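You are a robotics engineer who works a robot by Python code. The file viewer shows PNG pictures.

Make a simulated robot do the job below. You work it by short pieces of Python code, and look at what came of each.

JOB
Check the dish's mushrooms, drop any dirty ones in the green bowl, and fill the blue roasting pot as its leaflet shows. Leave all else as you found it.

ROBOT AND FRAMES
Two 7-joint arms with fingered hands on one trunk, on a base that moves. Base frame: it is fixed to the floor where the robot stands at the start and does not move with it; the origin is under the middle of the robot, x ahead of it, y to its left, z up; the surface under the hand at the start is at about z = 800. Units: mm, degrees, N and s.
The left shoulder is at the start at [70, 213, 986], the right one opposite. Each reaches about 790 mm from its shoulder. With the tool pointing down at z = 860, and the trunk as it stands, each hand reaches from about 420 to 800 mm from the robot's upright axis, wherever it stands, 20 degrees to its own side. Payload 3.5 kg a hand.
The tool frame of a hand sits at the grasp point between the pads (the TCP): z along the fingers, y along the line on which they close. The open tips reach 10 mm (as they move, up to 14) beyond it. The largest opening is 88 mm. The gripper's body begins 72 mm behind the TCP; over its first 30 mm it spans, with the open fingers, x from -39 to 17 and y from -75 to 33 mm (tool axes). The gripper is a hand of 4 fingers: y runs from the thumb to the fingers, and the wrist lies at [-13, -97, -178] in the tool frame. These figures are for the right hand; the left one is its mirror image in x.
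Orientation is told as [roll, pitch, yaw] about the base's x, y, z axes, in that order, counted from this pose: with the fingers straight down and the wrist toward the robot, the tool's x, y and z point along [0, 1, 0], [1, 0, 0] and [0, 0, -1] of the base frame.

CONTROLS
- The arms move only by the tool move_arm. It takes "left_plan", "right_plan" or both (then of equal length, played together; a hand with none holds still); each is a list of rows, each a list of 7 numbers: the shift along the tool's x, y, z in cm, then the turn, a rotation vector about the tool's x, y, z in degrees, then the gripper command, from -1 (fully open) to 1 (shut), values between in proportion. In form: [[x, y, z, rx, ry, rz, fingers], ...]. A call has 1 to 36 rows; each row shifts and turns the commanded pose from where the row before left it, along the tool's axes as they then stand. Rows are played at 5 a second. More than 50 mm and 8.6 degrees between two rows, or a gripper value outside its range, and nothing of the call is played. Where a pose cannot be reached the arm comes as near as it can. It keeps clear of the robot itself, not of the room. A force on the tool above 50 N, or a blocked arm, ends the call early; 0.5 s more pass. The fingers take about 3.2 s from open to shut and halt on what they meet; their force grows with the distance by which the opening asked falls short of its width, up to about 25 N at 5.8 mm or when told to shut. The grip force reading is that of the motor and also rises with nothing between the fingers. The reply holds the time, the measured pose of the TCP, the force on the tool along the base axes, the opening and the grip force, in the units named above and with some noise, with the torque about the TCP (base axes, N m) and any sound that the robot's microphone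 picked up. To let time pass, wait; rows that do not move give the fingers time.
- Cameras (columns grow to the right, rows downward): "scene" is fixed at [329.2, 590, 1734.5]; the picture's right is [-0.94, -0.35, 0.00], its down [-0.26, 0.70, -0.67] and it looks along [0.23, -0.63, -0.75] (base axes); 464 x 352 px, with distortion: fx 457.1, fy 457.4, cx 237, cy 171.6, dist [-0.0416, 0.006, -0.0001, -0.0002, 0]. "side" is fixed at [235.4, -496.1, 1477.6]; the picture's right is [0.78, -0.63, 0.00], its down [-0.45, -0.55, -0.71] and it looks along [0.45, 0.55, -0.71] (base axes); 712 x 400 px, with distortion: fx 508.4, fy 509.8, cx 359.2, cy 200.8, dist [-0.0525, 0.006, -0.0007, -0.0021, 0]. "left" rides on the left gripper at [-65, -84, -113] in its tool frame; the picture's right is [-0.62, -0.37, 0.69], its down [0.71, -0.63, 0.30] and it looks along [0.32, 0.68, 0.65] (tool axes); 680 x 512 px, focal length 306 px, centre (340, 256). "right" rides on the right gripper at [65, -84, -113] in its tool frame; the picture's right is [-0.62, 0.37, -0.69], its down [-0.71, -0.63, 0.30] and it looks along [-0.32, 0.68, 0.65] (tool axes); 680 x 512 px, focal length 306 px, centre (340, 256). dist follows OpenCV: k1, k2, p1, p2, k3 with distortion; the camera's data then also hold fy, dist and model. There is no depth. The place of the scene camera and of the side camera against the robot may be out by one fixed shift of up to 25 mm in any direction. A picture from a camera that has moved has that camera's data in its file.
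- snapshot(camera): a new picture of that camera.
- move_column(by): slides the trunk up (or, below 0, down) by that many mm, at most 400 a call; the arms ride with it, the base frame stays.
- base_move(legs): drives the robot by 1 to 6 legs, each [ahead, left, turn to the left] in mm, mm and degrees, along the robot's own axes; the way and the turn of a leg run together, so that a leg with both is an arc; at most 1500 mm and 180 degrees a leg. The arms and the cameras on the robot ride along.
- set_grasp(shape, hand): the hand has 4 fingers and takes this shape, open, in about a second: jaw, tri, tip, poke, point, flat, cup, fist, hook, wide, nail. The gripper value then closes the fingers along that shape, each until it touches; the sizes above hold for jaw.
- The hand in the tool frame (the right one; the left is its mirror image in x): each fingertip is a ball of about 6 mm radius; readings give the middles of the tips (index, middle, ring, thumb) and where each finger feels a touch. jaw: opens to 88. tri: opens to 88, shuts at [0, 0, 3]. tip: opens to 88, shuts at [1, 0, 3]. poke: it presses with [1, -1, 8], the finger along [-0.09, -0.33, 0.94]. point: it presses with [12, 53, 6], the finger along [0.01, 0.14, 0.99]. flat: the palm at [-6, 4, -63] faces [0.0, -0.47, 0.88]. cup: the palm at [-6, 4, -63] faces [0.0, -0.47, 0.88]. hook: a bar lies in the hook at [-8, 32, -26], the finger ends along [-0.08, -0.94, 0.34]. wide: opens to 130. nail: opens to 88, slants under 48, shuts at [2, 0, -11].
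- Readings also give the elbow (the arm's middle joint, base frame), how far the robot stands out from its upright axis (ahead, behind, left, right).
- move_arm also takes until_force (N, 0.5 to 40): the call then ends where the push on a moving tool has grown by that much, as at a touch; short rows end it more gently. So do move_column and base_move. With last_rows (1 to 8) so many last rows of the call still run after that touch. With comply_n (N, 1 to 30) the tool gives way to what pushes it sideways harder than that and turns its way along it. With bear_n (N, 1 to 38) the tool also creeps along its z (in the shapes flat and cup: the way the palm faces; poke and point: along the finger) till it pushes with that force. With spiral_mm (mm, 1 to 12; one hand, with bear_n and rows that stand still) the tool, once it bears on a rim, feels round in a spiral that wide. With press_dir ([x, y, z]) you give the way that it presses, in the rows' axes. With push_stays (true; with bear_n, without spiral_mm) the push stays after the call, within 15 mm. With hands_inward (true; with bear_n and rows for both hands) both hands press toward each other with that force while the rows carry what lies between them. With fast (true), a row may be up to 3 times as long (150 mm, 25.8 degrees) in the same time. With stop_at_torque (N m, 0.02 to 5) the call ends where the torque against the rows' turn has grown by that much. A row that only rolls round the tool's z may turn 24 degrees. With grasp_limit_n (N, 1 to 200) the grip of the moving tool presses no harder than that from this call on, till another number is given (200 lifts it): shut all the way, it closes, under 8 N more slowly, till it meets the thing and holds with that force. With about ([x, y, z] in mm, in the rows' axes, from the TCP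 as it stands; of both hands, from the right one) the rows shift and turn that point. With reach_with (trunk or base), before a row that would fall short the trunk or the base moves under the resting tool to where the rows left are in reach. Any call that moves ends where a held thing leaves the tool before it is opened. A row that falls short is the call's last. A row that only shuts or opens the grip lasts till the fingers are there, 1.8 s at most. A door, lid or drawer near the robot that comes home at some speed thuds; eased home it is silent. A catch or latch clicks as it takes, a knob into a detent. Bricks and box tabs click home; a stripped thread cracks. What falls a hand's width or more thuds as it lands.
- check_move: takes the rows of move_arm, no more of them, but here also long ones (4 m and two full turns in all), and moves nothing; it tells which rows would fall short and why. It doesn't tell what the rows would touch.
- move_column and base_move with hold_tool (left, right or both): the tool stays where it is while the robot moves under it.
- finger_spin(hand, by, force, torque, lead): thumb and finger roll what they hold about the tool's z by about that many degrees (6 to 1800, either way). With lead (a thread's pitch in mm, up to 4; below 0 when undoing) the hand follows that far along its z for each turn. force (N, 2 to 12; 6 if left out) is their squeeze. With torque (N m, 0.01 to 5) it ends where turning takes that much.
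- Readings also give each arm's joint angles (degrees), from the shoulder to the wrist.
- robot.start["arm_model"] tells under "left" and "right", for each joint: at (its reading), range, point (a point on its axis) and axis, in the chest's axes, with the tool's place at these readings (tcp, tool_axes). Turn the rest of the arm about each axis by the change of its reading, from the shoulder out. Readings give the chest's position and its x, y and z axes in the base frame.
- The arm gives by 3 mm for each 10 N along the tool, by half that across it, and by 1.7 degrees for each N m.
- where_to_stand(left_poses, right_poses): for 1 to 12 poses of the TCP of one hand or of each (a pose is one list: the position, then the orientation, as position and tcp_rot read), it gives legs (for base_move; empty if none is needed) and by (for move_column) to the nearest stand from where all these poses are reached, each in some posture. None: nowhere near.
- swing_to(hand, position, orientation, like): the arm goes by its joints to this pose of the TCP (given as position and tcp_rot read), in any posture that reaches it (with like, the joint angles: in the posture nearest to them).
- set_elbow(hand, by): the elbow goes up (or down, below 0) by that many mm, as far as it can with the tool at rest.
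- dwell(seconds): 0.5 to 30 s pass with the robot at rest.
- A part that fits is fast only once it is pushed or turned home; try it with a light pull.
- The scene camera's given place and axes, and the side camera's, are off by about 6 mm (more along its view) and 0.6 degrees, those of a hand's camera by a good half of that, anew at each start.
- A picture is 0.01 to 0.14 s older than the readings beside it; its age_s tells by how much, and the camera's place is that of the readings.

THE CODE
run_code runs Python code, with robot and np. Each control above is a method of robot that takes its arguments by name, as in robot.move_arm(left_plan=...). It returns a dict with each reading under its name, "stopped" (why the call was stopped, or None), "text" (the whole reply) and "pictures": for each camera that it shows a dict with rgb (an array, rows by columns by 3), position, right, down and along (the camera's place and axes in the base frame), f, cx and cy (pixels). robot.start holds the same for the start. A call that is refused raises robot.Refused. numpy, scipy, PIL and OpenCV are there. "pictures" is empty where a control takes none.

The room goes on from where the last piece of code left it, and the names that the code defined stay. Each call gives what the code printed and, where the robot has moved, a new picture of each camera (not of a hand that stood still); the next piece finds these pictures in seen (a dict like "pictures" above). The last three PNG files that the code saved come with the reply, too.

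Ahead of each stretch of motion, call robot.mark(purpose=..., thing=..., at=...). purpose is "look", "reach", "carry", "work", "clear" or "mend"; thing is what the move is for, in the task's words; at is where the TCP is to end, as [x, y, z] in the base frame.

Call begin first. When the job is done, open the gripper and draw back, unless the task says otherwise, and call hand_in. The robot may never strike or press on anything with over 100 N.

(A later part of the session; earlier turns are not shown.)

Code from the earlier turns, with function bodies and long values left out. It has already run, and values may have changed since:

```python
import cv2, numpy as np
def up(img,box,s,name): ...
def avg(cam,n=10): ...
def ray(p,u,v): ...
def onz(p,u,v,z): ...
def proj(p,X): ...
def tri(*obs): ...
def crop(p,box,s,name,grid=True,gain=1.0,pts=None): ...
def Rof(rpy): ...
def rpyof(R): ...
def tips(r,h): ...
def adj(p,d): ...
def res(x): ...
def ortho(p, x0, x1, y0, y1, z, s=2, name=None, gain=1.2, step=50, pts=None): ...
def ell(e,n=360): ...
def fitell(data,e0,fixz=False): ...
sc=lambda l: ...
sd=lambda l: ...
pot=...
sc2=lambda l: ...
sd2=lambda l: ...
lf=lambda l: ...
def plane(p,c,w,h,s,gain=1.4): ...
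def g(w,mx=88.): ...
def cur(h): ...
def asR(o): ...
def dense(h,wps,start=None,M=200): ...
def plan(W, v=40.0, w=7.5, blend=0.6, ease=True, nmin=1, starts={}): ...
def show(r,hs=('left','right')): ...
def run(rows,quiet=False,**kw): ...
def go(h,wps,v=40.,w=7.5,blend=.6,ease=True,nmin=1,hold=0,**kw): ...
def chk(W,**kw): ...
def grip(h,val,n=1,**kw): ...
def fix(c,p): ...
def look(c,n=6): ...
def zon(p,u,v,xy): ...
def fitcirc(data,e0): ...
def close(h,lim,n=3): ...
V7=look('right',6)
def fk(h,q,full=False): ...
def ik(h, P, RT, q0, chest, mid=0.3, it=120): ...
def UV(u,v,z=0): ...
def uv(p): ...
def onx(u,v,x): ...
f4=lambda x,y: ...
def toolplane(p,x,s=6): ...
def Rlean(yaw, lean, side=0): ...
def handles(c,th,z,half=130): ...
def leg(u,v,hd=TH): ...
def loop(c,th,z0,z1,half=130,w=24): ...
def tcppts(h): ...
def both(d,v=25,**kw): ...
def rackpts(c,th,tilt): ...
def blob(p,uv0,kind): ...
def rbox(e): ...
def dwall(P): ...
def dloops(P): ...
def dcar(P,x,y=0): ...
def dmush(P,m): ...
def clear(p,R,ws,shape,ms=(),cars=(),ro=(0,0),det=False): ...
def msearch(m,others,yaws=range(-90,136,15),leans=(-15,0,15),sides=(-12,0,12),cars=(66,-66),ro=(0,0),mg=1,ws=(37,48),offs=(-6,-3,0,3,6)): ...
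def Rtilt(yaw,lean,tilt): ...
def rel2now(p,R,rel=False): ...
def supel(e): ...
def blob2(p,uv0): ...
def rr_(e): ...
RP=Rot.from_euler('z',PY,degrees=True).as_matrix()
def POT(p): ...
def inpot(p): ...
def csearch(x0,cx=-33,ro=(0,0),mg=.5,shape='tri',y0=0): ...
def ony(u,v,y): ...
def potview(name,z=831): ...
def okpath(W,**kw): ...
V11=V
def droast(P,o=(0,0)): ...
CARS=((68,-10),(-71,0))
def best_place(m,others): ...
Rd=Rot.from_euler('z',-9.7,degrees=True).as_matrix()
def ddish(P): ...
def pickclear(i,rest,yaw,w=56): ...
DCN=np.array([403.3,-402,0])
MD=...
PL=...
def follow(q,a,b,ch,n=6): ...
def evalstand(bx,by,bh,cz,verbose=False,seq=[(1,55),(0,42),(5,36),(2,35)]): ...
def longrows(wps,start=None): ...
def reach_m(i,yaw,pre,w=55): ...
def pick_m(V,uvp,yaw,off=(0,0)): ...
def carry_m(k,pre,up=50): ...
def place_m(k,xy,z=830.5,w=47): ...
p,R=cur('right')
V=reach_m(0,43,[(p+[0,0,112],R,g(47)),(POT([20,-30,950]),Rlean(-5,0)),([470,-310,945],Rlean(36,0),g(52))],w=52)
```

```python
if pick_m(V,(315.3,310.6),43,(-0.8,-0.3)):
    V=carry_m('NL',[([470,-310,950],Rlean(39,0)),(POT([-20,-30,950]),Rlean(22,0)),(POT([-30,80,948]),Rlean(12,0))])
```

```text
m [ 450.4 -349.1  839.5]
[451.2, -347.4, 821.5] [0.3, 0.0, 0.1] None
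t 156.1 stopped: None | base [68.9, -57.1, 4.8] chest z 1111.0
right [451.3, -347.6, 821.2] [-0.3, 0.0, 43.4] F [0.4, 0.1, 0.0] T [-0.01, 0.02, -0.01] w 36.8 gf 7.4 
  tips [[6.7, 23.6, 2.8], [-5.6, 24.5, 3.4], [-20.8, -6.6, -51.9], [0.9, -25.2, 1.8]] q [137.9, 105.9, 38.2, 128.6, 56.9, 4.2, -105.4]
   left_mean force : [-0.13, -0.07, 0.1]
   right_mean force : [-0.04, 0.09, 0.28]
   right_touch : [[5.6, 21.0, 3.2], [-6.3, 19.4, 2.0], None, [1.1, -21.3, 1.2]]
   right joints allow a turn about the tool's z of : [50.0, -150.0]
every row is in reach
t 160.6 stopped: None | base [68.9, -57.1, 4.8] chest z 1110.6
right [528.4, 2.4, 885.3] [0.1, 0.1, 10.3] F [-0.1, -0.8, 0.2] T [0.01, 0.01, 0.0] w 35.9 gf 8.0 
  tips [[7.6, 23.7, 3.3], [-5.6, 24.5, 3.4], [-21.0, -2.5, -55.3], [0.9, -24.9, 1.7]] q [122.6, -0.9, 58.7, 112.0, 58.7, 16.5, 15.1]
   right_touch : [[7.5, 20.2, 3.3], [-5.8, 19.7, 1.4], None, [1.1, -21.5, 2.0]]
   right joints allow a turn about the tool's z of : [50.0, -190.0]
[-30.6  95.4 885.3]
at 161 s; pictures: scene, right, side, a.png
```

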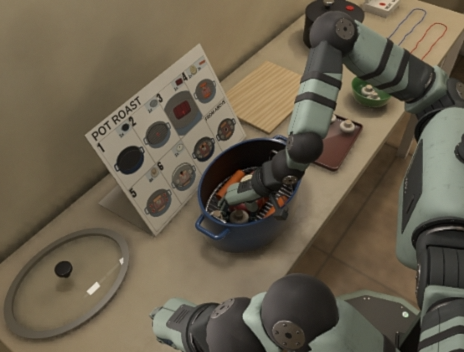

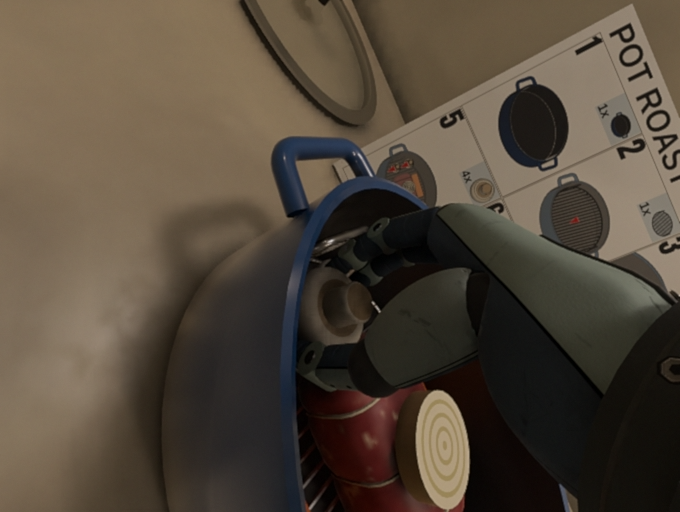

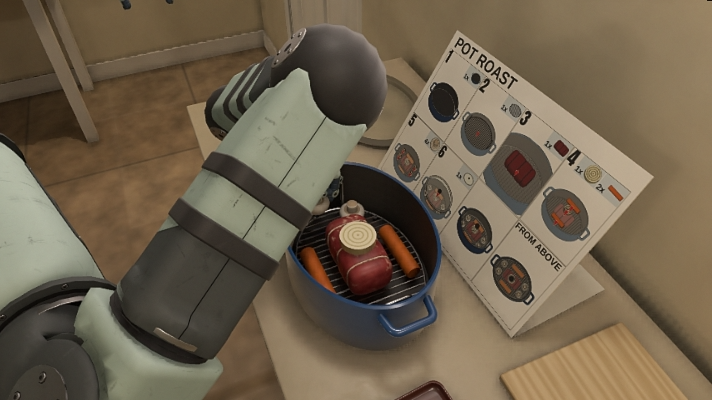

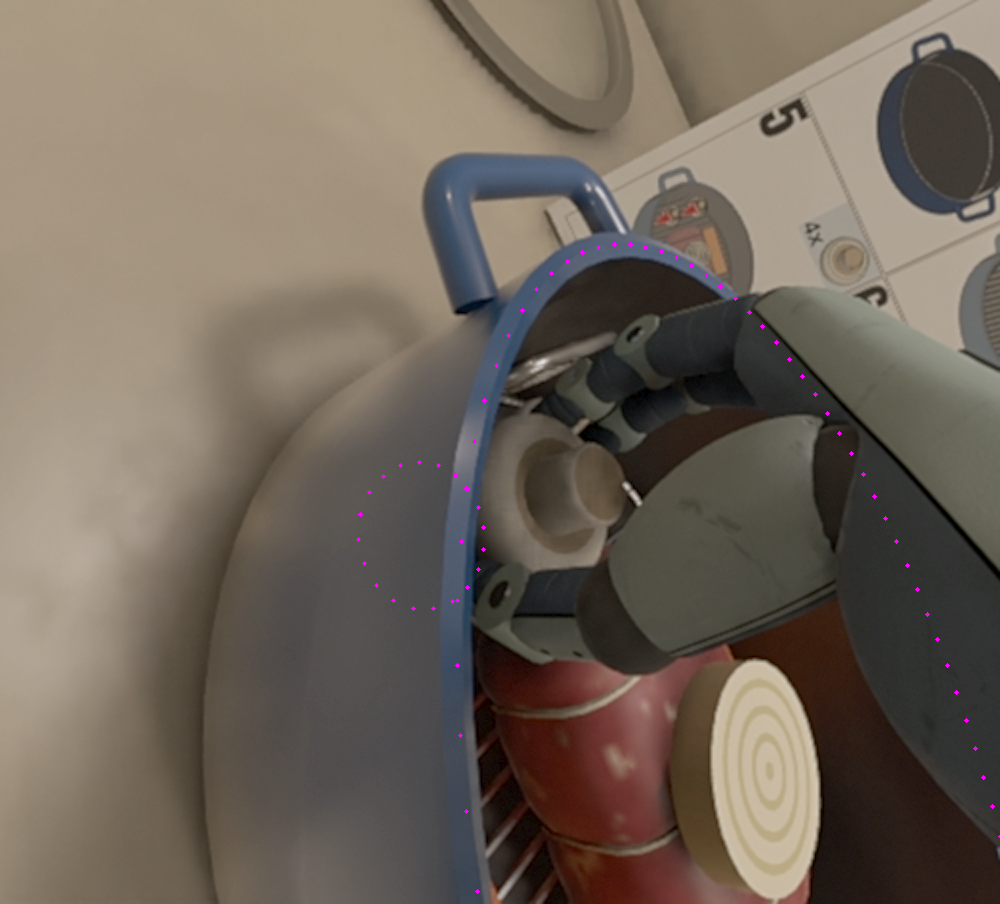

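```python
place_m('NL',(-32,94),833.5,46)
```

```text
{'wall': 8.9, 'roast': 2.8, 'loops': 6.5, 'rack': 3.5, 'm0': 4.2, 'c0': 74.0, 'c1': 22.7}
t 163.5 stopped: stopped in row 9 (right hand): the force on the tool changed by as much as was asked; the commanded pose now lies on the row's line, as far along as the tool got | base [68.9, -57.1, 4.8] chest z 1112.2
right [527.3, 1.4, 834.2] [0.2, 0.0, 10.3] F [0.4, -0.3, -0.1] T [0.02, -0.01, 0.01] w 36.4 gf 7.9 
  tips [[7.3, 24.2, 3.0], [-5.6, 24.5, 3.4], [-21.0, -2.5, -55.3], [0.1, -25.6, 1.6]] q [115.4, -3.3, 54.4, 109.8, 56.7, 23.4, 15.2]
   right_touch : [[7.6, 19.7, 2.0], [-6.3, 20.1, 3.0], None, [1.0, -20.6, 0.5]]
   right joints allow a turn about the tool's z of : [50.0, -190.0]
   stopped in row 9 (right hand) : the force on the tool changed by as much as was asked; the commanded pose now lies on the row's line, as far along as the tool got
[-31.4  94.1 834.2]
t 164.9 stopped: None | base [68.9, -57.1, 4.8] chest z 1112.3
right [527.1, 1.5, 834.2] [0.2, 0.0, 10.3] F [-0.3, 0.1, 0.1] T [-0.01, 0.01, 0.03] w 45.1 gf 0.1 
  tips [[6.8, 28.0, 3.1], [-7.3, 28.0, 3.2], [-21.0, -5.9, -48.9], [0.1, -29.0, 1.9]] q [115.4, -3.3, 54.4, 109.8, 56.7, 23.4, 15.2]
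   left_mean force : [-0.06, -0.26, -0.07]
   right_mean force : [0.22, 0.0, 0.06]
   right joints allow a turn about the tool's z of : [50.0, -190.0]
at 165 s; pictures: scene, right, side, a.png, b.png
```

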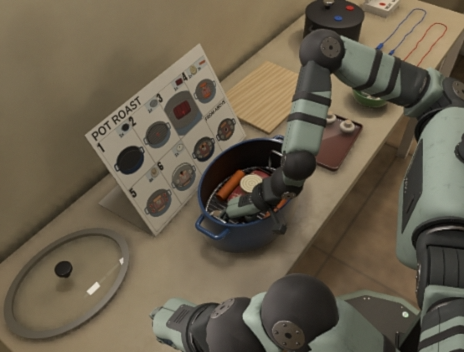

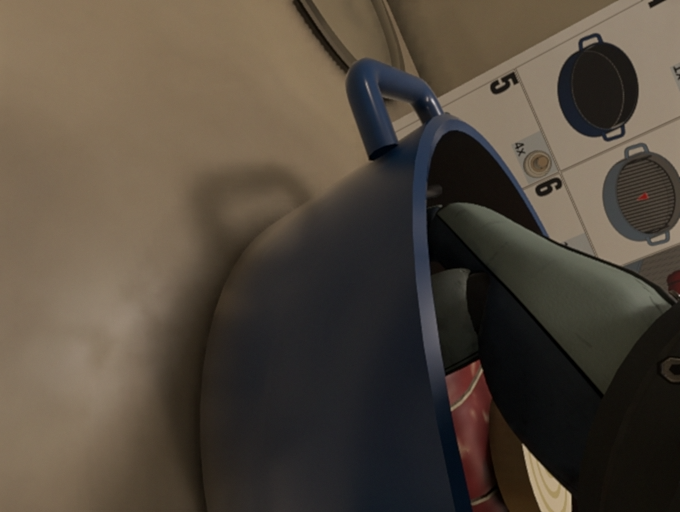

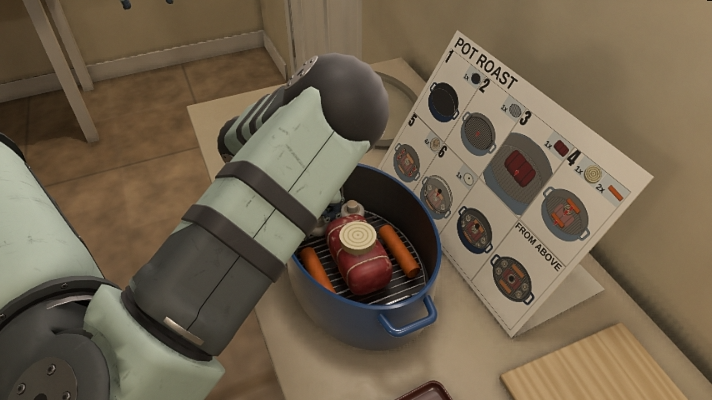

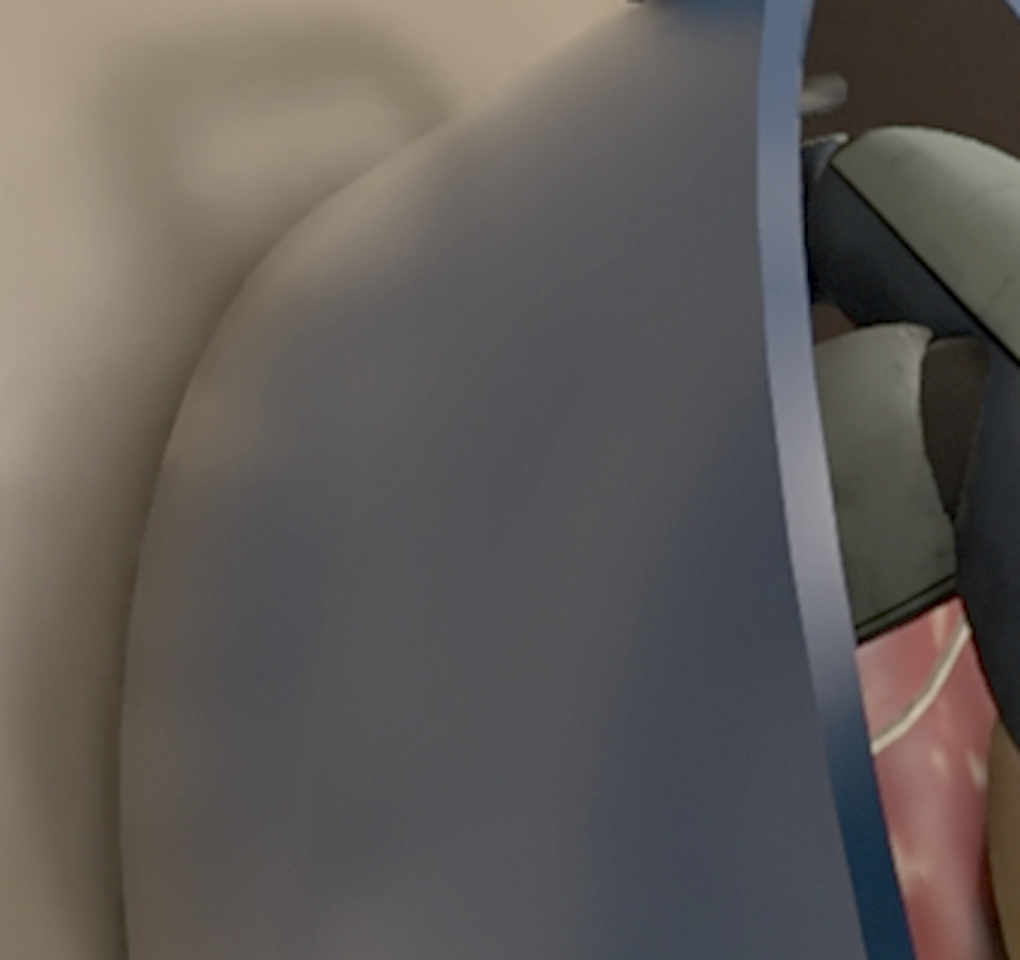

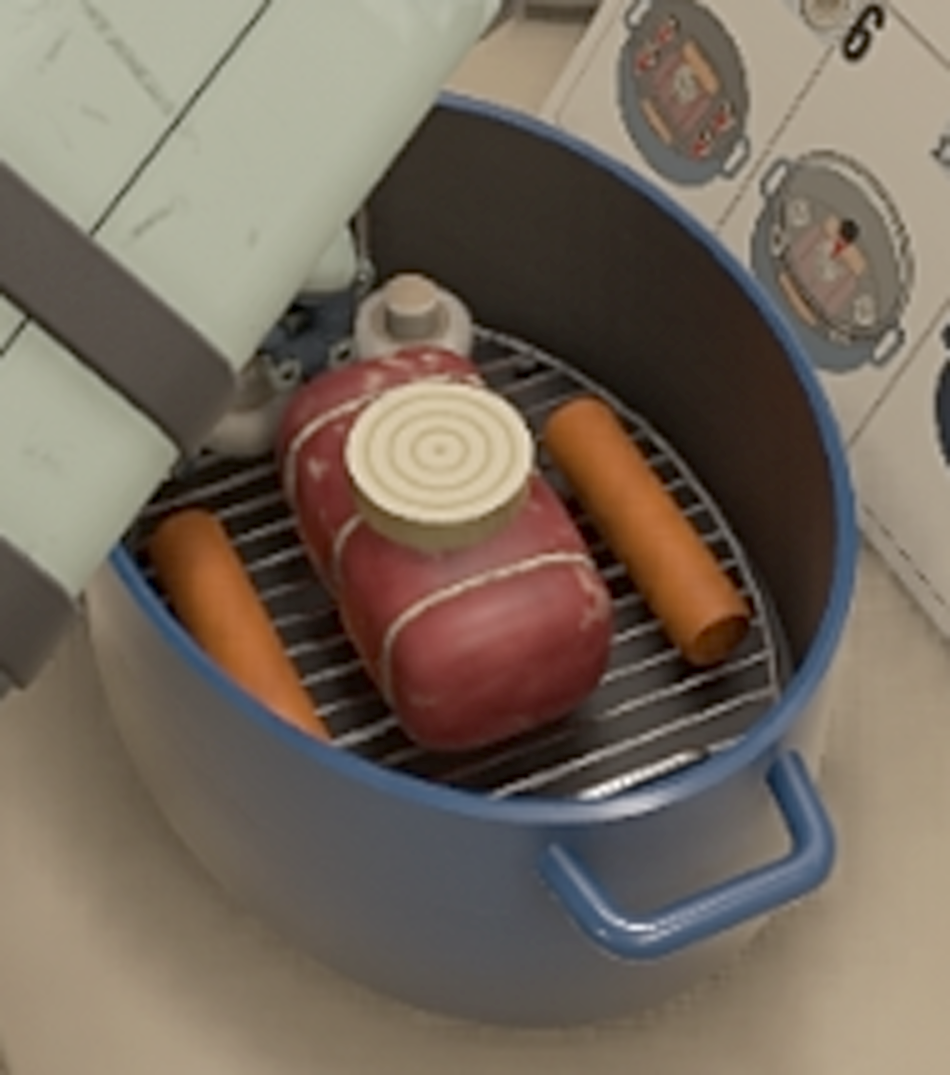

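```python
p,R=cur('right')
V=reach_m(5,36,[(p+[0,0,110],R,g(46)),(POT([-10,-40,950]),Rlean(22,0)),([475,-330,945],Rlean(36,0),g(54)),([410,-445,918],Rlean(38,0))],w=55)
SD=look('side',5);SC=look('scene',5);potview('b.png',852)
```

```text
every row is in reach
t 170.3 stopped: None | base [68.9, -57.1, 4.8] chest z 1112.1
right [359.6, -464.7, 854.5] [-0.1, -0.1, 35.9] F [-0.2, -0.3, -0.2] T [-0.02, 0.01, 0.01] w 53.8 gf 0.1 
  tips [[7.3, 33.2, 2.9], [-6.7, 32.7, 3.5], [-21.1, -5.9, -47.1], [-0.2, -33.9, 1.2]] q [106.9, 128.0, 80.3, 126.2, 67.2, -13.2, -119.6]
   right joints allow a turn about the tool's z of : [40.0, -50.0]
at 170 s; pictures: scene, right, side, a.png, b.png
```

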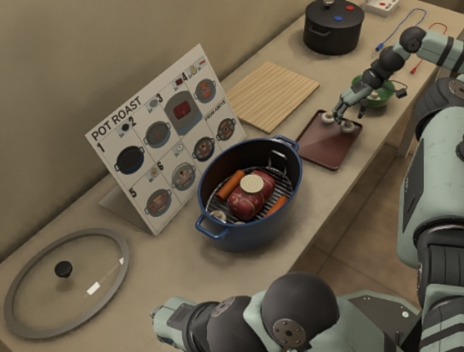

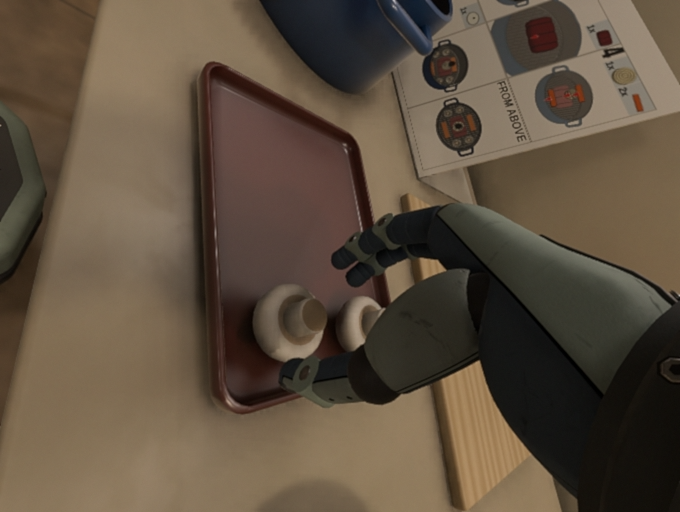

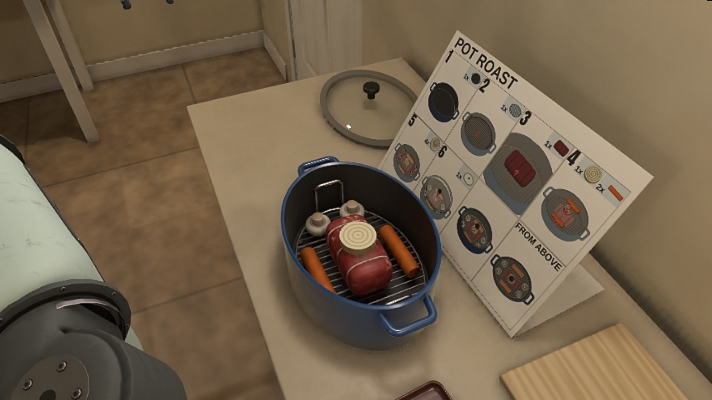

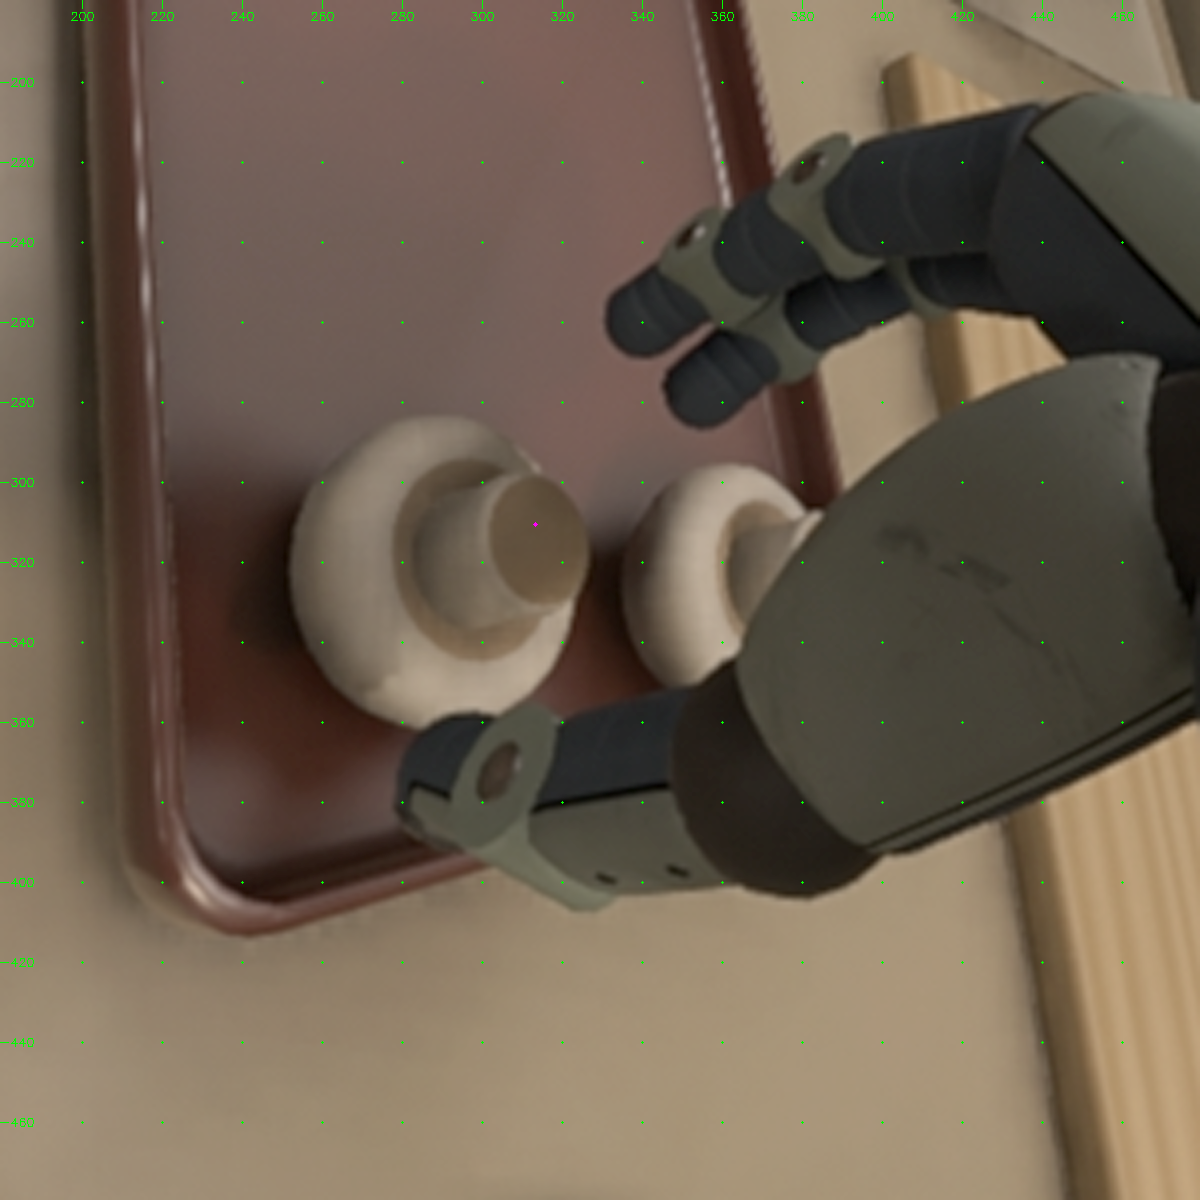

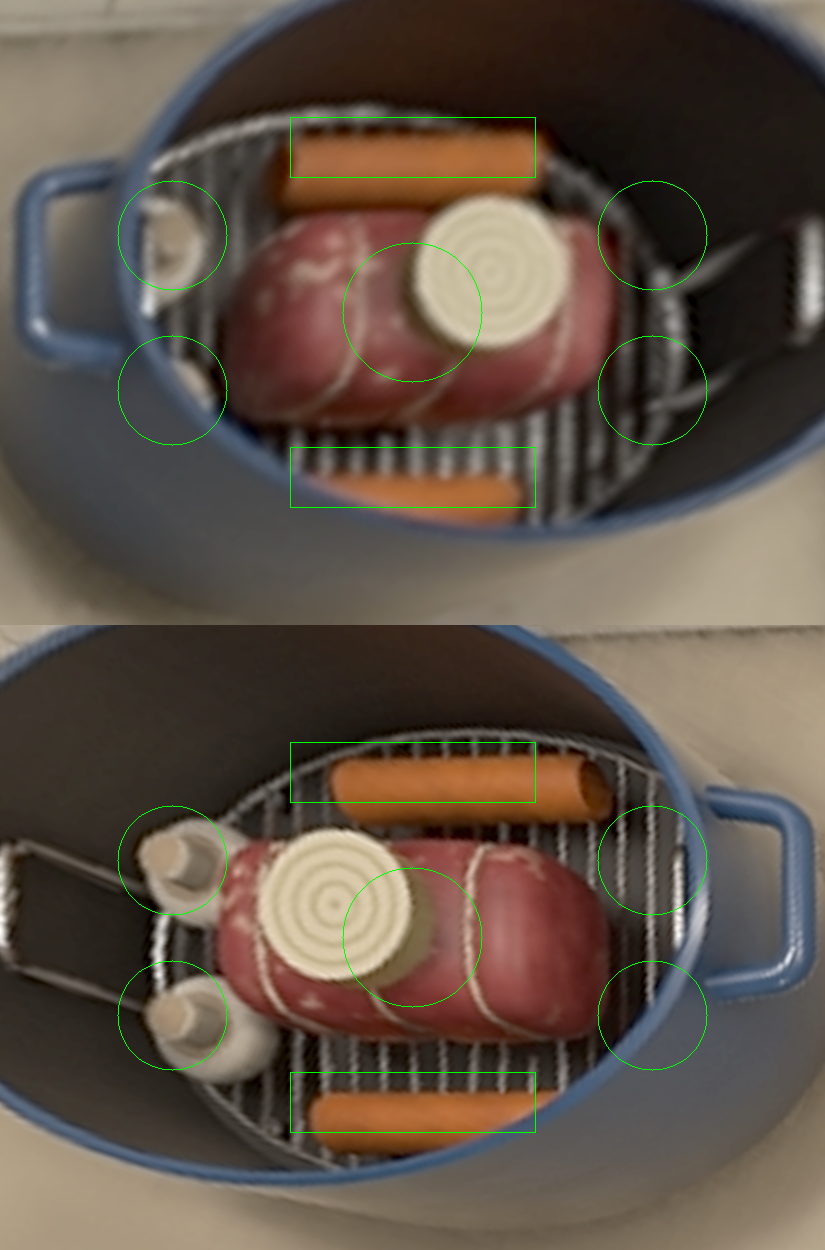

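```python
okp=pick_m(V,(314.2,314.2),36,(0.5,0.5));print(okp)
print(best_place((-31,-95),[]))
p0,R0_=cur('right')
for yaw,side in[(-2,-8),(5,-10),(10,-12),(15,-15)]:
    p,R=POT([-30,-95,834]),RP@Rlean(yaw,0,side)
    c_=[clear(np.array([-30,-95,834+dz]),RP.T@R,(34,47),'tri',[],CARS) for dz in(0,15,30,45,60,75)]
    print(yaw,side,np.round(c_,1),okpath({'right':[(p0+[0,0,60],R0_,1),([420,-440,925],Rlean(38,0)),([480,-320,945],Rlean(32,0)),(POT([-25,-110,945]),Rlean(8,0,side/2)),(np.r_[p[:2],915],R),(p,R)]},v=34,blend=.5))
```

```text
m [ 358.9 -466.7  839.5]
[358.0, -467.4, 818.2] [0.0, 0.2, -0.1] None
t 173.7 stopped: None | base [68.9, -57.1, 4.8] chest z 1112.1
right [357.9, -467.3, 818.2] [-0.1, -0.1, 35.9] F [0.3, 0.2, 0.2] T [0.01, -0.02, 0.01] w 34.8 gf 8.2 
  tips [[6.8, 22.7, 2.9], [-6.6, 22.9, 2.9], [-21.4, -6.0, -52.0], [0.4, -24.7, 2.2]] q [107.4, 128.4, 71.8, 123.5, 61.7, -9.9, -124.5]
   left_mean force : [-0.18, -0.07, 0.16]
   right_mean force : [0.02, 0.07, -0.14]
   right_touch : [[8.0, 18.9, 2.3], [-6.4, 19.4, 2.9], None, [1.6, -21.3, 2.4]]
   right joints allow a turn about the tool's z of : [50.0, -50.0]
True
[(3.3, 4.1, -15, -10), (3.3, 4.1, -20, -10), (2.9, 4.1, -20, -15), (2.9, 4.1, -25, -15), (2.7, 3.5, -5, -10), (2.6, 3.4, 0, -10), (2.6, 3.4, -25, -10)]
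-2 -8 [4.1 5.1 5.1 5.1 5.1 8.3] (False, 'right hand would fall short: row 12, 13, 14 (row 12: joint 4 at its end (1 is at the shoulder); short by 22.0 mm and 4.0 degrees; another posture of t')
5 -10 [2.6 2.6 2.6 2.6 2.6 6. ] (False, 'right hand would fall short: row 12, 13, 14, 15, 16 (row 12: joint 4 at its end (1 is at the shoulder); short by 29.0 mm and 6.0 degrees; another post')
10 -12 [1.1 1.1 1.1 1.1 1.1 4.6] (False, 'right hand would fall short: row 12, 13, 14, 15 (row 12: joint 4, 5 at its end (1 is at the shoulder); short by 33.0 mm and 7.0 degrees; another postu')
15 -15 [-2.2 -0.2 -0.2 -0.2 -0.2  3.4] (False, 'right hand would fall short: row 12, 13, 14, 15 (row 12: joint 4 at its end (1 is at the shoulder); short by 31.0 mm and 6.0 degrees; another posture ')
at 174 s; pictures: scene, right, side
```

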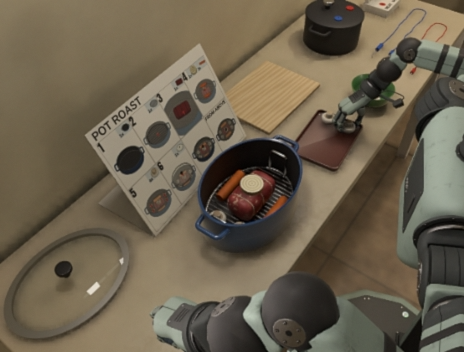

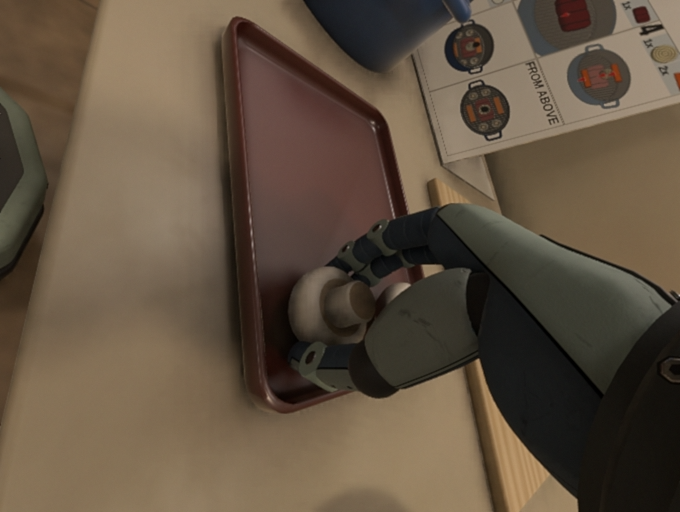

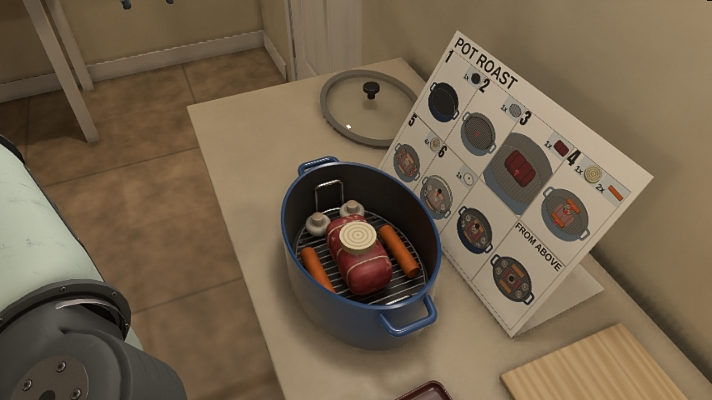

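```python
PL['NR']=(POT([-30,-95,834]),RP@Rlean(-4,0,-9));p,R=PL['NR'];done=False
for xo,ln in[(15,0),(25,0),(15,6),(30,8)]:
    pre=[([425,-440,922],Rlean(38,0)),([500,-320,945],Rlean(32,ln/2)),(POT([xo,-115,943]),Rlean(5,ln,-4))]
    W={'right':[(p0+[0,0,55],R0_,1)]+pre+[(POT([-22,-92,918]),RP@Rlean(-3,ln/2,-9)),(p+[0,0,50],R)]}
    ok,t=okpath({'right':W['right']+[(p,R)]},v=34,blend=.5);print(xo,ln,t)
    if ok:
        rows=plan(W,v=34,blend=.5);Pr,Rr,_=plan.poses['right']
        cl=[round(clear(inpot(a),RP.T@b.as_matrix(),(35,),'tri',[],CARS),1) for a,b in zip(Pr,Rr)];print(cl)
        print([round(float(min(dwall(inpot(a)[None])[0],dloops(inpot(a)[None])[0],droast(inpot(a)[None])[0])-22),1) for a in Pr])
        if min(cl)>2:
            robot.mark(purpose='carry',thing='clean mushroom',at=[float(v) for v in p]);run(rows);done=True
        break
if done:
    V=look('right',3);print(inpot(cur('right')[0]));crop(V,(0,60,560,512),2,'a.png',gain=1.6,grid=False,pts=np.r_[ell(pot,90),ell([p[0],p[1],832,22,22,0],20)])
```

```text
15 0 every row is in reach
[-11.8, 4.8, 36.2, 58.9, 77.4, 91.8, 98.5, 103.9, 83.1, 57.8, 35.8, 21.1, 17.4, 23.7, 26.2, 25.2, 20.2, 11.7, 9.3]
[235.9, 235.9, 233.3, 219.2, 200.4, 178.1, 148.6, 118.0, 88.6, 61.2, 35.4, 13.8, 7.7, 17.4, 22.5, 24.7, 20.5, 12.3, 11.0]
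at 174 s; pictures: scene, side
```

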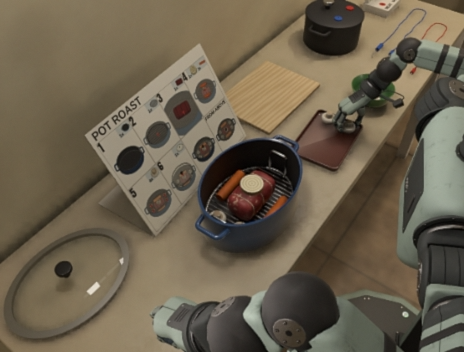

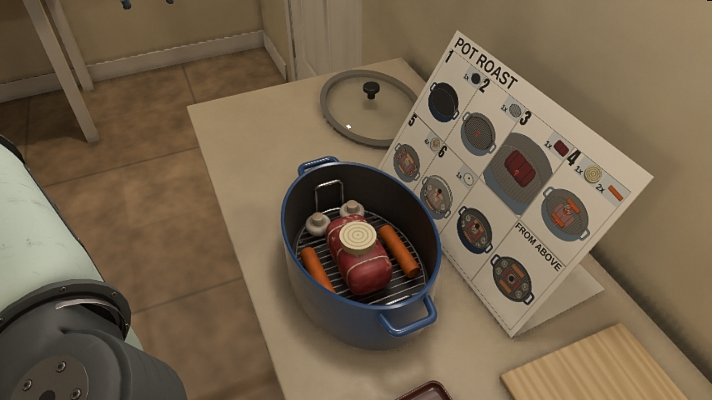

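```python
robot.mark(purpose='carry',thing='clean mushroom',at=[float(v) for v in p]);r=run(rows)
V=look('right',3);print(inpot(cur('right')[0]));crop(V,(0,60,560,512),2,'a.png',gain=1.6,grid=False,pts=np.r_[ell(pot,90),ell([p[0],p[1],832,22,22,0],20)])
```

```text
t 178.5 stopped: None | base [68.9, -57.1, 4.8] chest z 1111.5
right [479.9, -182.0, 884.3] [-9.4, 0.0, -18.7] F [-0.3, 0.5, -0.3] T [0.02, -0.02, -0.02] w 34.3 gf 7.9 
  tips [[6.8, 22.7, 2.9], [-6.6, 22.9, 2.9], [-21.7, -4.1, -56.5], [-0.6, -25.2, 2.1]] q [127.5, 8.1, 52.6, 135.2, 77.3, 10.0, 48.6]
   right_touch : [[7.3, 19.0, 3.2], [-5.6, 19.2, 3.6], None, [0.0, -21.3, 2.1]]
   right joints allow a turn about the tool's z of : [180.0, -210.0]
[-30.7 -95.3 884.3]
at 179 s; pictures: scene, right, side, a.png
```

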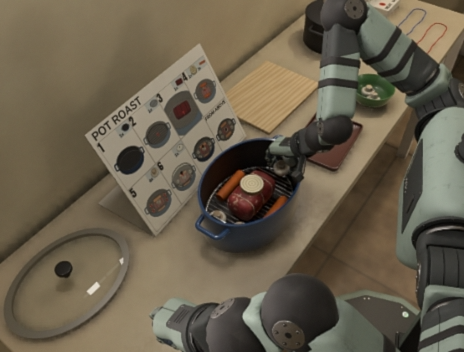

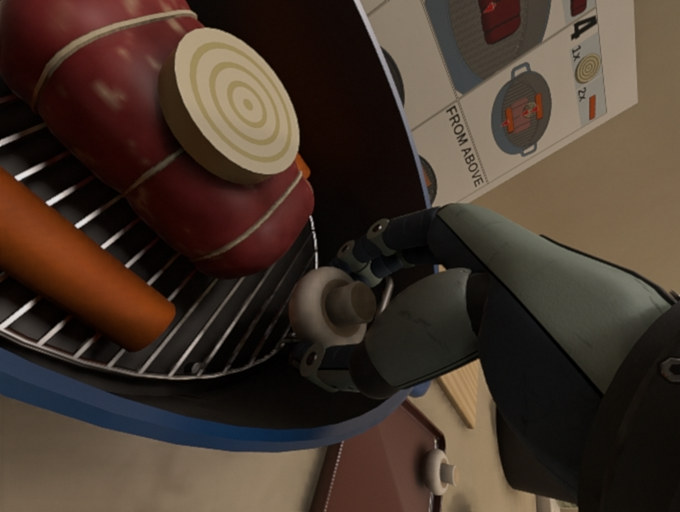

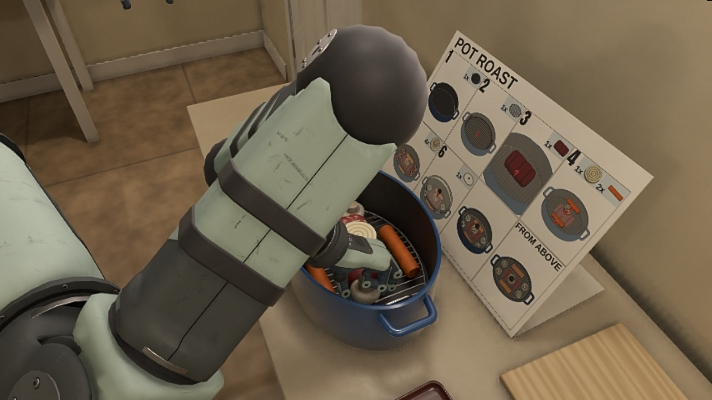

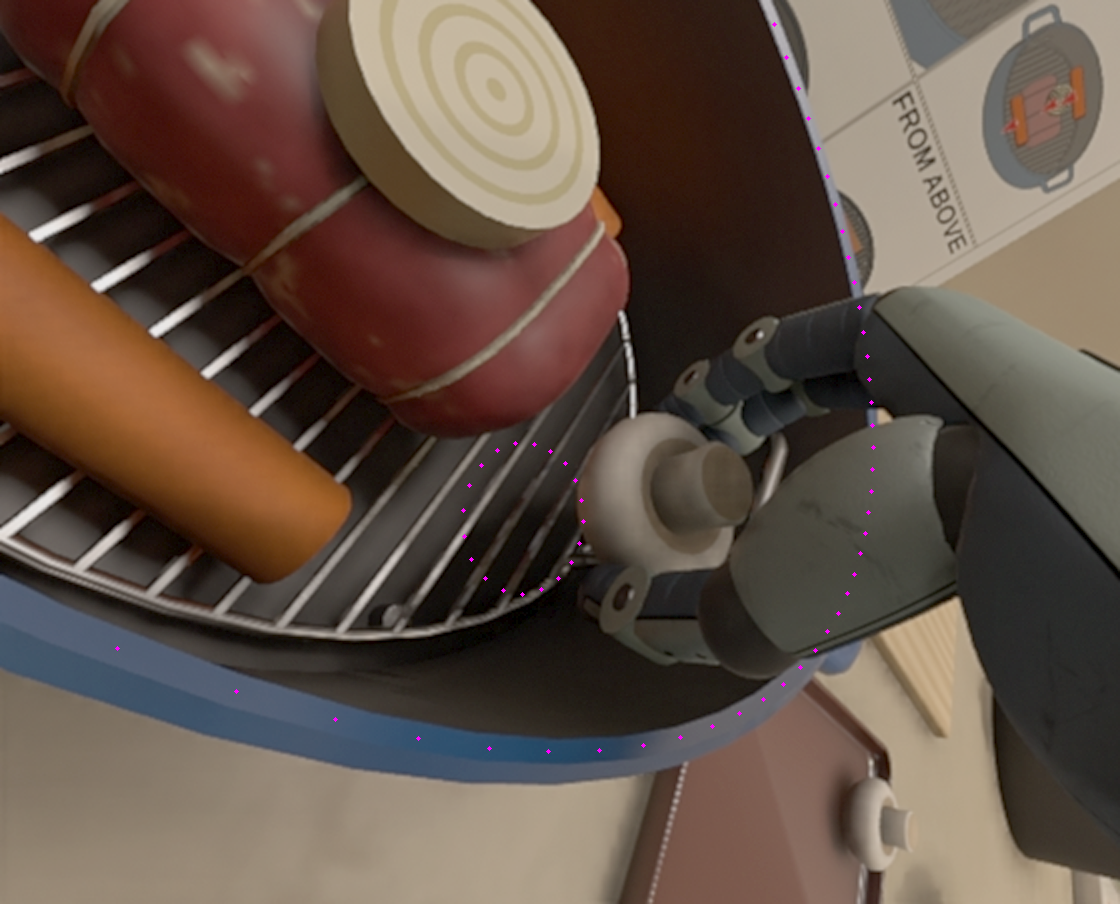

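```python
place_m('NR',(-30.5,-95.5),832.5,46)
```

```text
{'wall': 3.9, 'roast': 12.2, 'loops': 7.5, 'rack': 2.6, 'm0': 1.9, 'c0': 53.0, 'c1': 33.8}
t 180.9 stopped: None | base [68.9, -57.1, 4.8] chest z 1112.4
right [480.9, -183.4, 833.4] [-8.9, 0.2, -18.6] F [0.2, -0.4, 0.7] T [0.01, -0.04, 0.02] w 34.4 gf 8.2 
  tips [[6.8, 22.7, 2.9], [-6.9, 21.1, 2.2], [-21.7, -4.1, -56.5], [0.7, -24.1, 1.6]] q [123.1, -0.2, 41.8, 132.3, 68.4, 17.8, 53.1]
   right_touch : [[7.0, 18.7, 3.3], [-5.7, 19.0, 3.2], None, [0.2, -21.0, 1.9]]
   right joints allow a turn about the tool's z of : [180.0, -220.0]
[-29.4 -96.4 833.4]
t 182.4 stopped: None | base [68.9, -57.1, 4.8] chest z 1112.4
right [482.3, -182.1, 832.8] [-8.8, 0.1, -18.6] F [-0.4, 0.4, 0.0] T [-0.02, -0.02, -0.02] w 45.4 gf 0.0 
  tips [[7.6, 28.1, 3.6], [-7.5, 29.5, 4.0], [-20.9, -5.5, -47.4], [-0.3, -29.5, 2.6]] q [123.0, -0.3, 41.9, 132.3, 68.4, 17.9, 53.2]
   left_mean force : [0.01, 0.13, 0.06]
   right_mean force : [0.07, -0.06, 0.46]
   right joints allow a turn about the tool's z of : [180.0, -220.0]
at 182 s; pictures: scene, right, side, a.png, b.png
```

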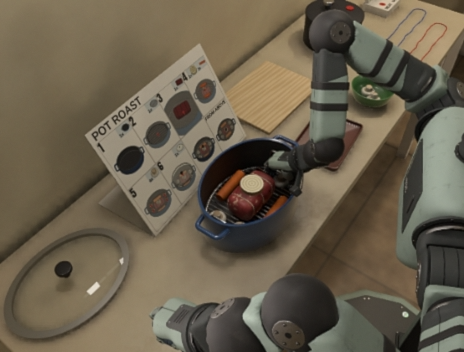

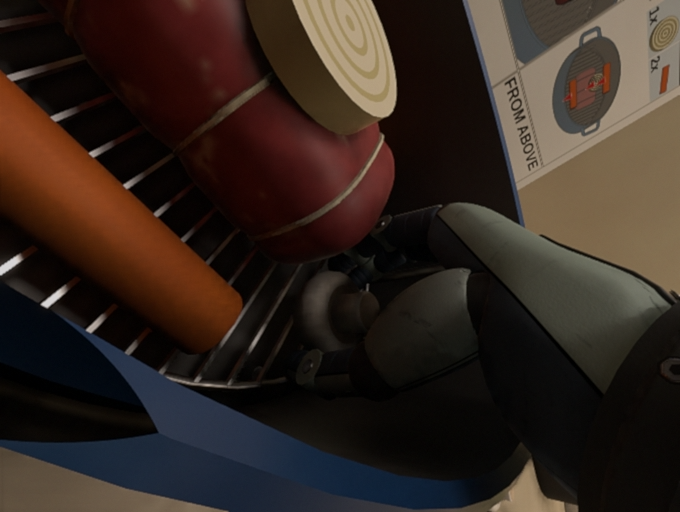

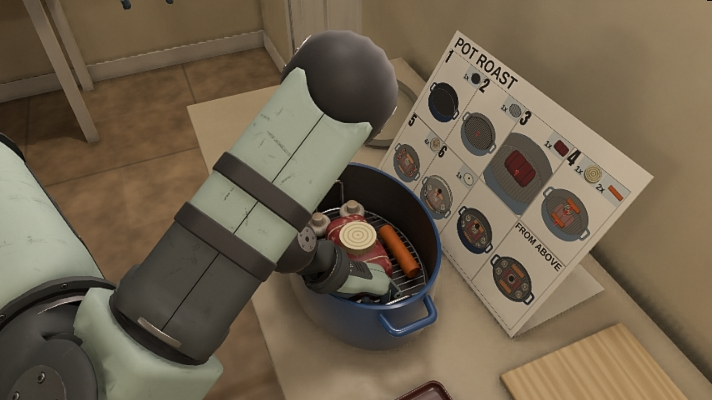

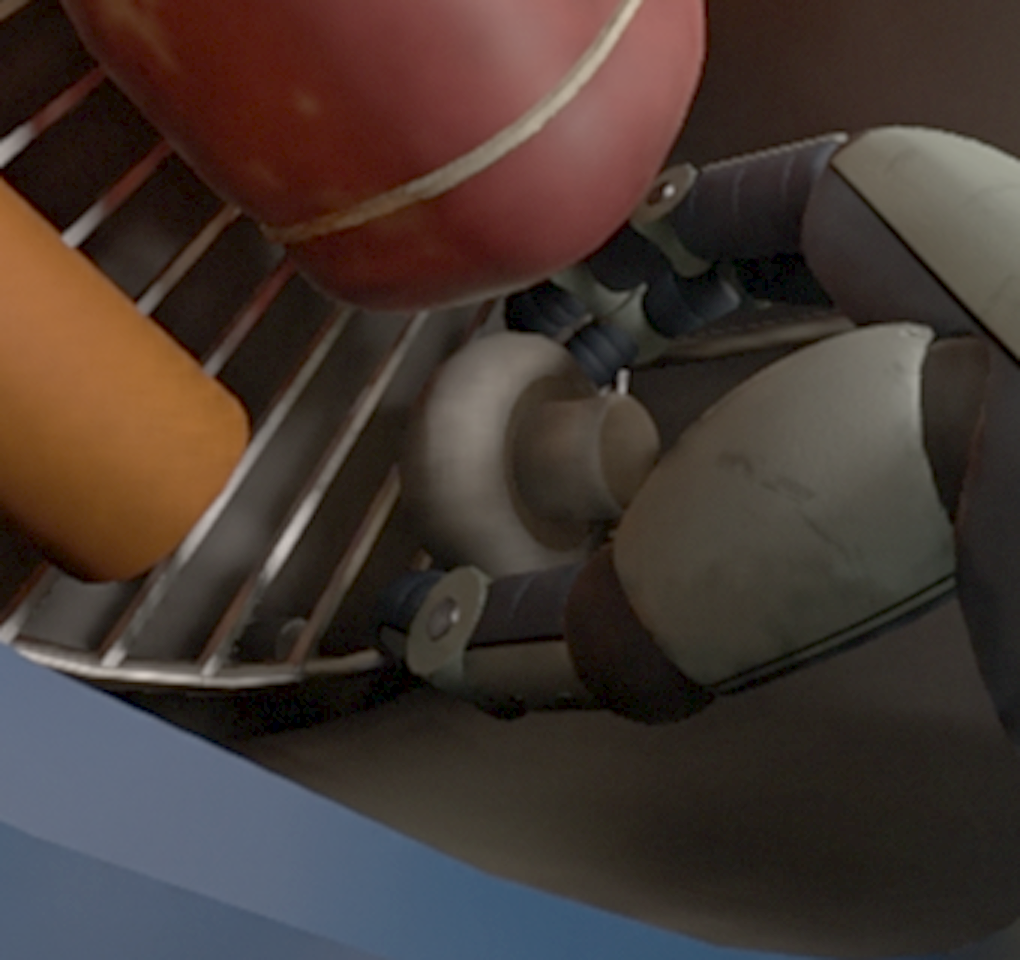

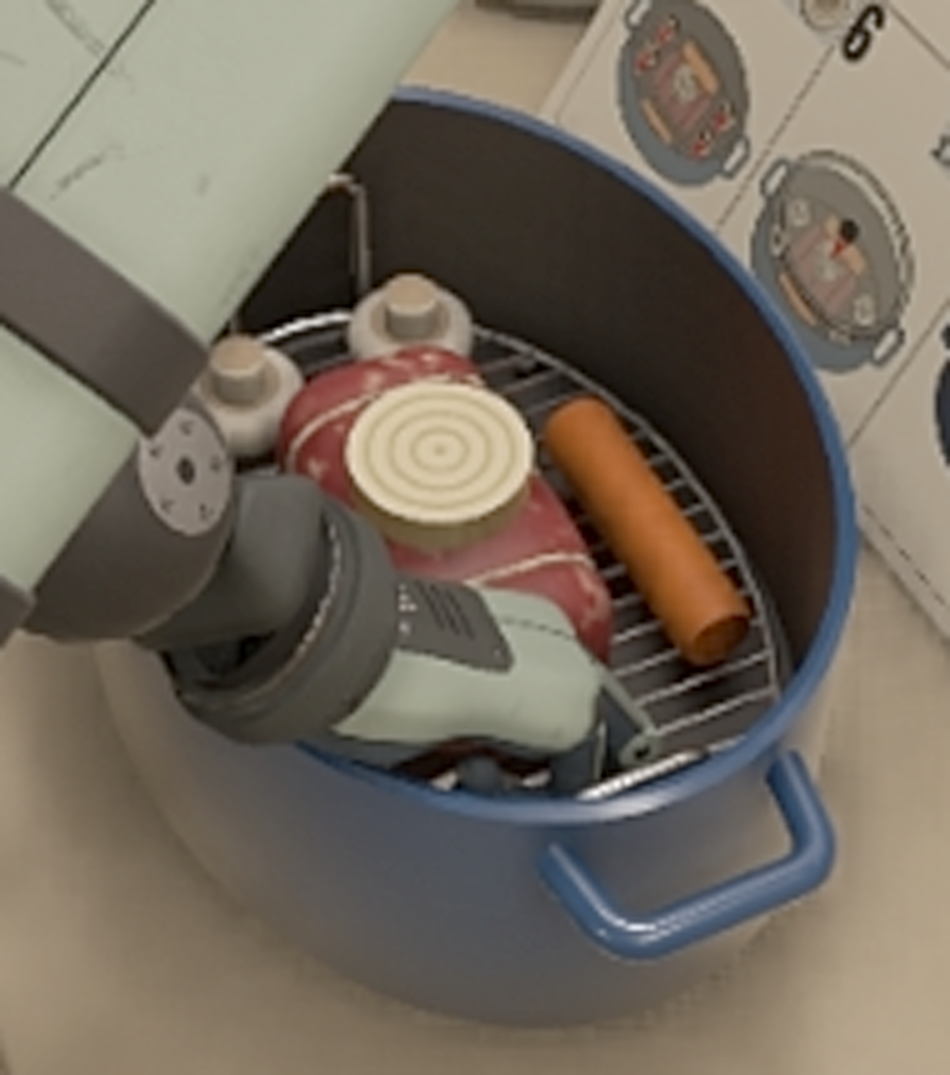

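```python
print([((onz(V7,u_,v_,817.5)-DCN)@Rd).round(1) for u_,v_ in[(220,168),(300,183),(322,150),(305,90),(166,80)]],((MD[2]-DCN)@Rd).round(1))
print([((onz(V11,u_,v_,817.5)-DCN)@Rd).round(1) for u_,v_ in[(10,133),(80,154),(133,120),(144,40)]])
print([(y_,pickclear(2,(),y_,53)) for y_ in range(0,50,5)])
p,R=cur('right')
for yw in(20,25,30):
    Rm=Rlean(yw,0);m=MD[2]
    print(yw,okpath({'right':[(p+[0,0,50],R,g(46)),(POT([-22,-92,920]),R,g(46)),(POT([15,-115,945]),Rlean(5,0,-4)),([505,-320,942],Rlean(25,0),g(53)),([m[0]+15,m[1]+25,912],Rm),([m[0],m[1],895],Rm),([m[0],m[1],820],Rm)]},v=34,blend=.5))
```

```text
[array([ -49.9, -110.1,  817.5]), array([  27.9, -111.7,  817.5]), array([ 72.5, -66.8, 817.5]), array([ 72.1,   7.7, 817.5]), array([-77.2, -44.9, 817.5])] [ 28.9 -78.8 839. ]
[array([  37.2, -112.2,  817.5]), array([  56.7, -112.8,  817.5]), array([ 73. , -86.8, 817.5]), array([ 74.1, -34.2, 817.5])]
[(0, -0.4), (5, -0.4), (10, -0.1), (15, 0.3), (20, -1.1), (25, -3.5), (30, -5.8), (35, -8.0), (40, -7.9), (45, -6.3)]
20 (True, 'every row is in reach')
25 (True, 'every row is in reach')
30 (True, 'every row is in reach')
at 182 s; pictures: scene, side
```

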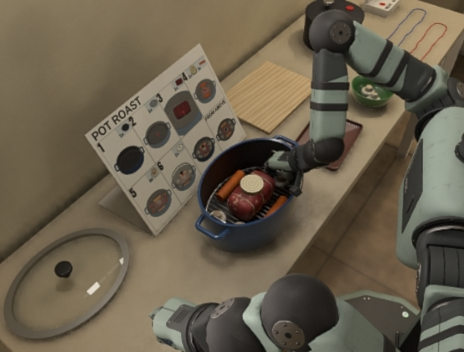

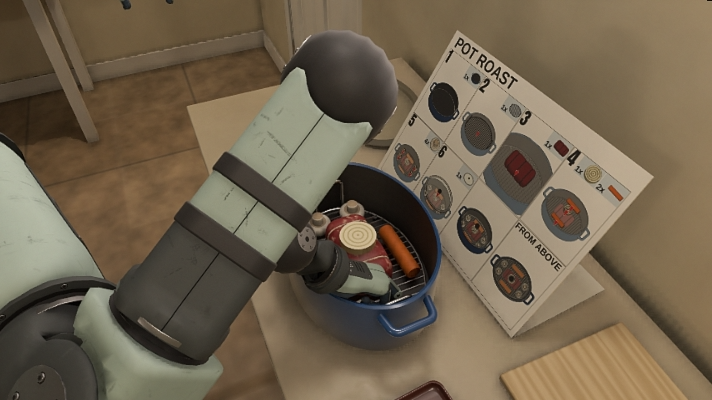

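```python
Rm=Rlean(25,0);m=MD[2]
V=reach_m(2,25,[(p+[0,0,50],R,g(46)),(POT([-22,-92,920]),R,g(46)),(POT([15,-115,945]),Rlean(5,0,-4)),([505,-320,942],Rlean(25,0),g(53)),([m[0]+15,m[1]+25,912],Rm)],w=53)
SD=look('side',5);SC=look('scene',5);potview('b.png',852)
```

```text
every row is in reach
t 186.5 stopped: None | base [68.9, -57.1, 4.8] chest z 1113.0
right [416.7, -484.2, 851.8] [0.0, 0.0, 24.6] F [-0.7, -0.4, -0.7] T [-0.02, 0.02, -0.03] w 52.5 gf 0.0 
  tips [[8.4, 32.1, 3.8], [-6.9, 32.1, 4.0], [-21.2, -6.1, -46.5], [0.0, -32.1, 3.1]] q [113.7, 119.8, 73.7, 119.6, 64.5, -4.3, -108.9]
   right joints allow a turn about the tool's z of : [60.0, -60.0]
at 186 s; pictures: scene, right, side, a.png, b.png
```

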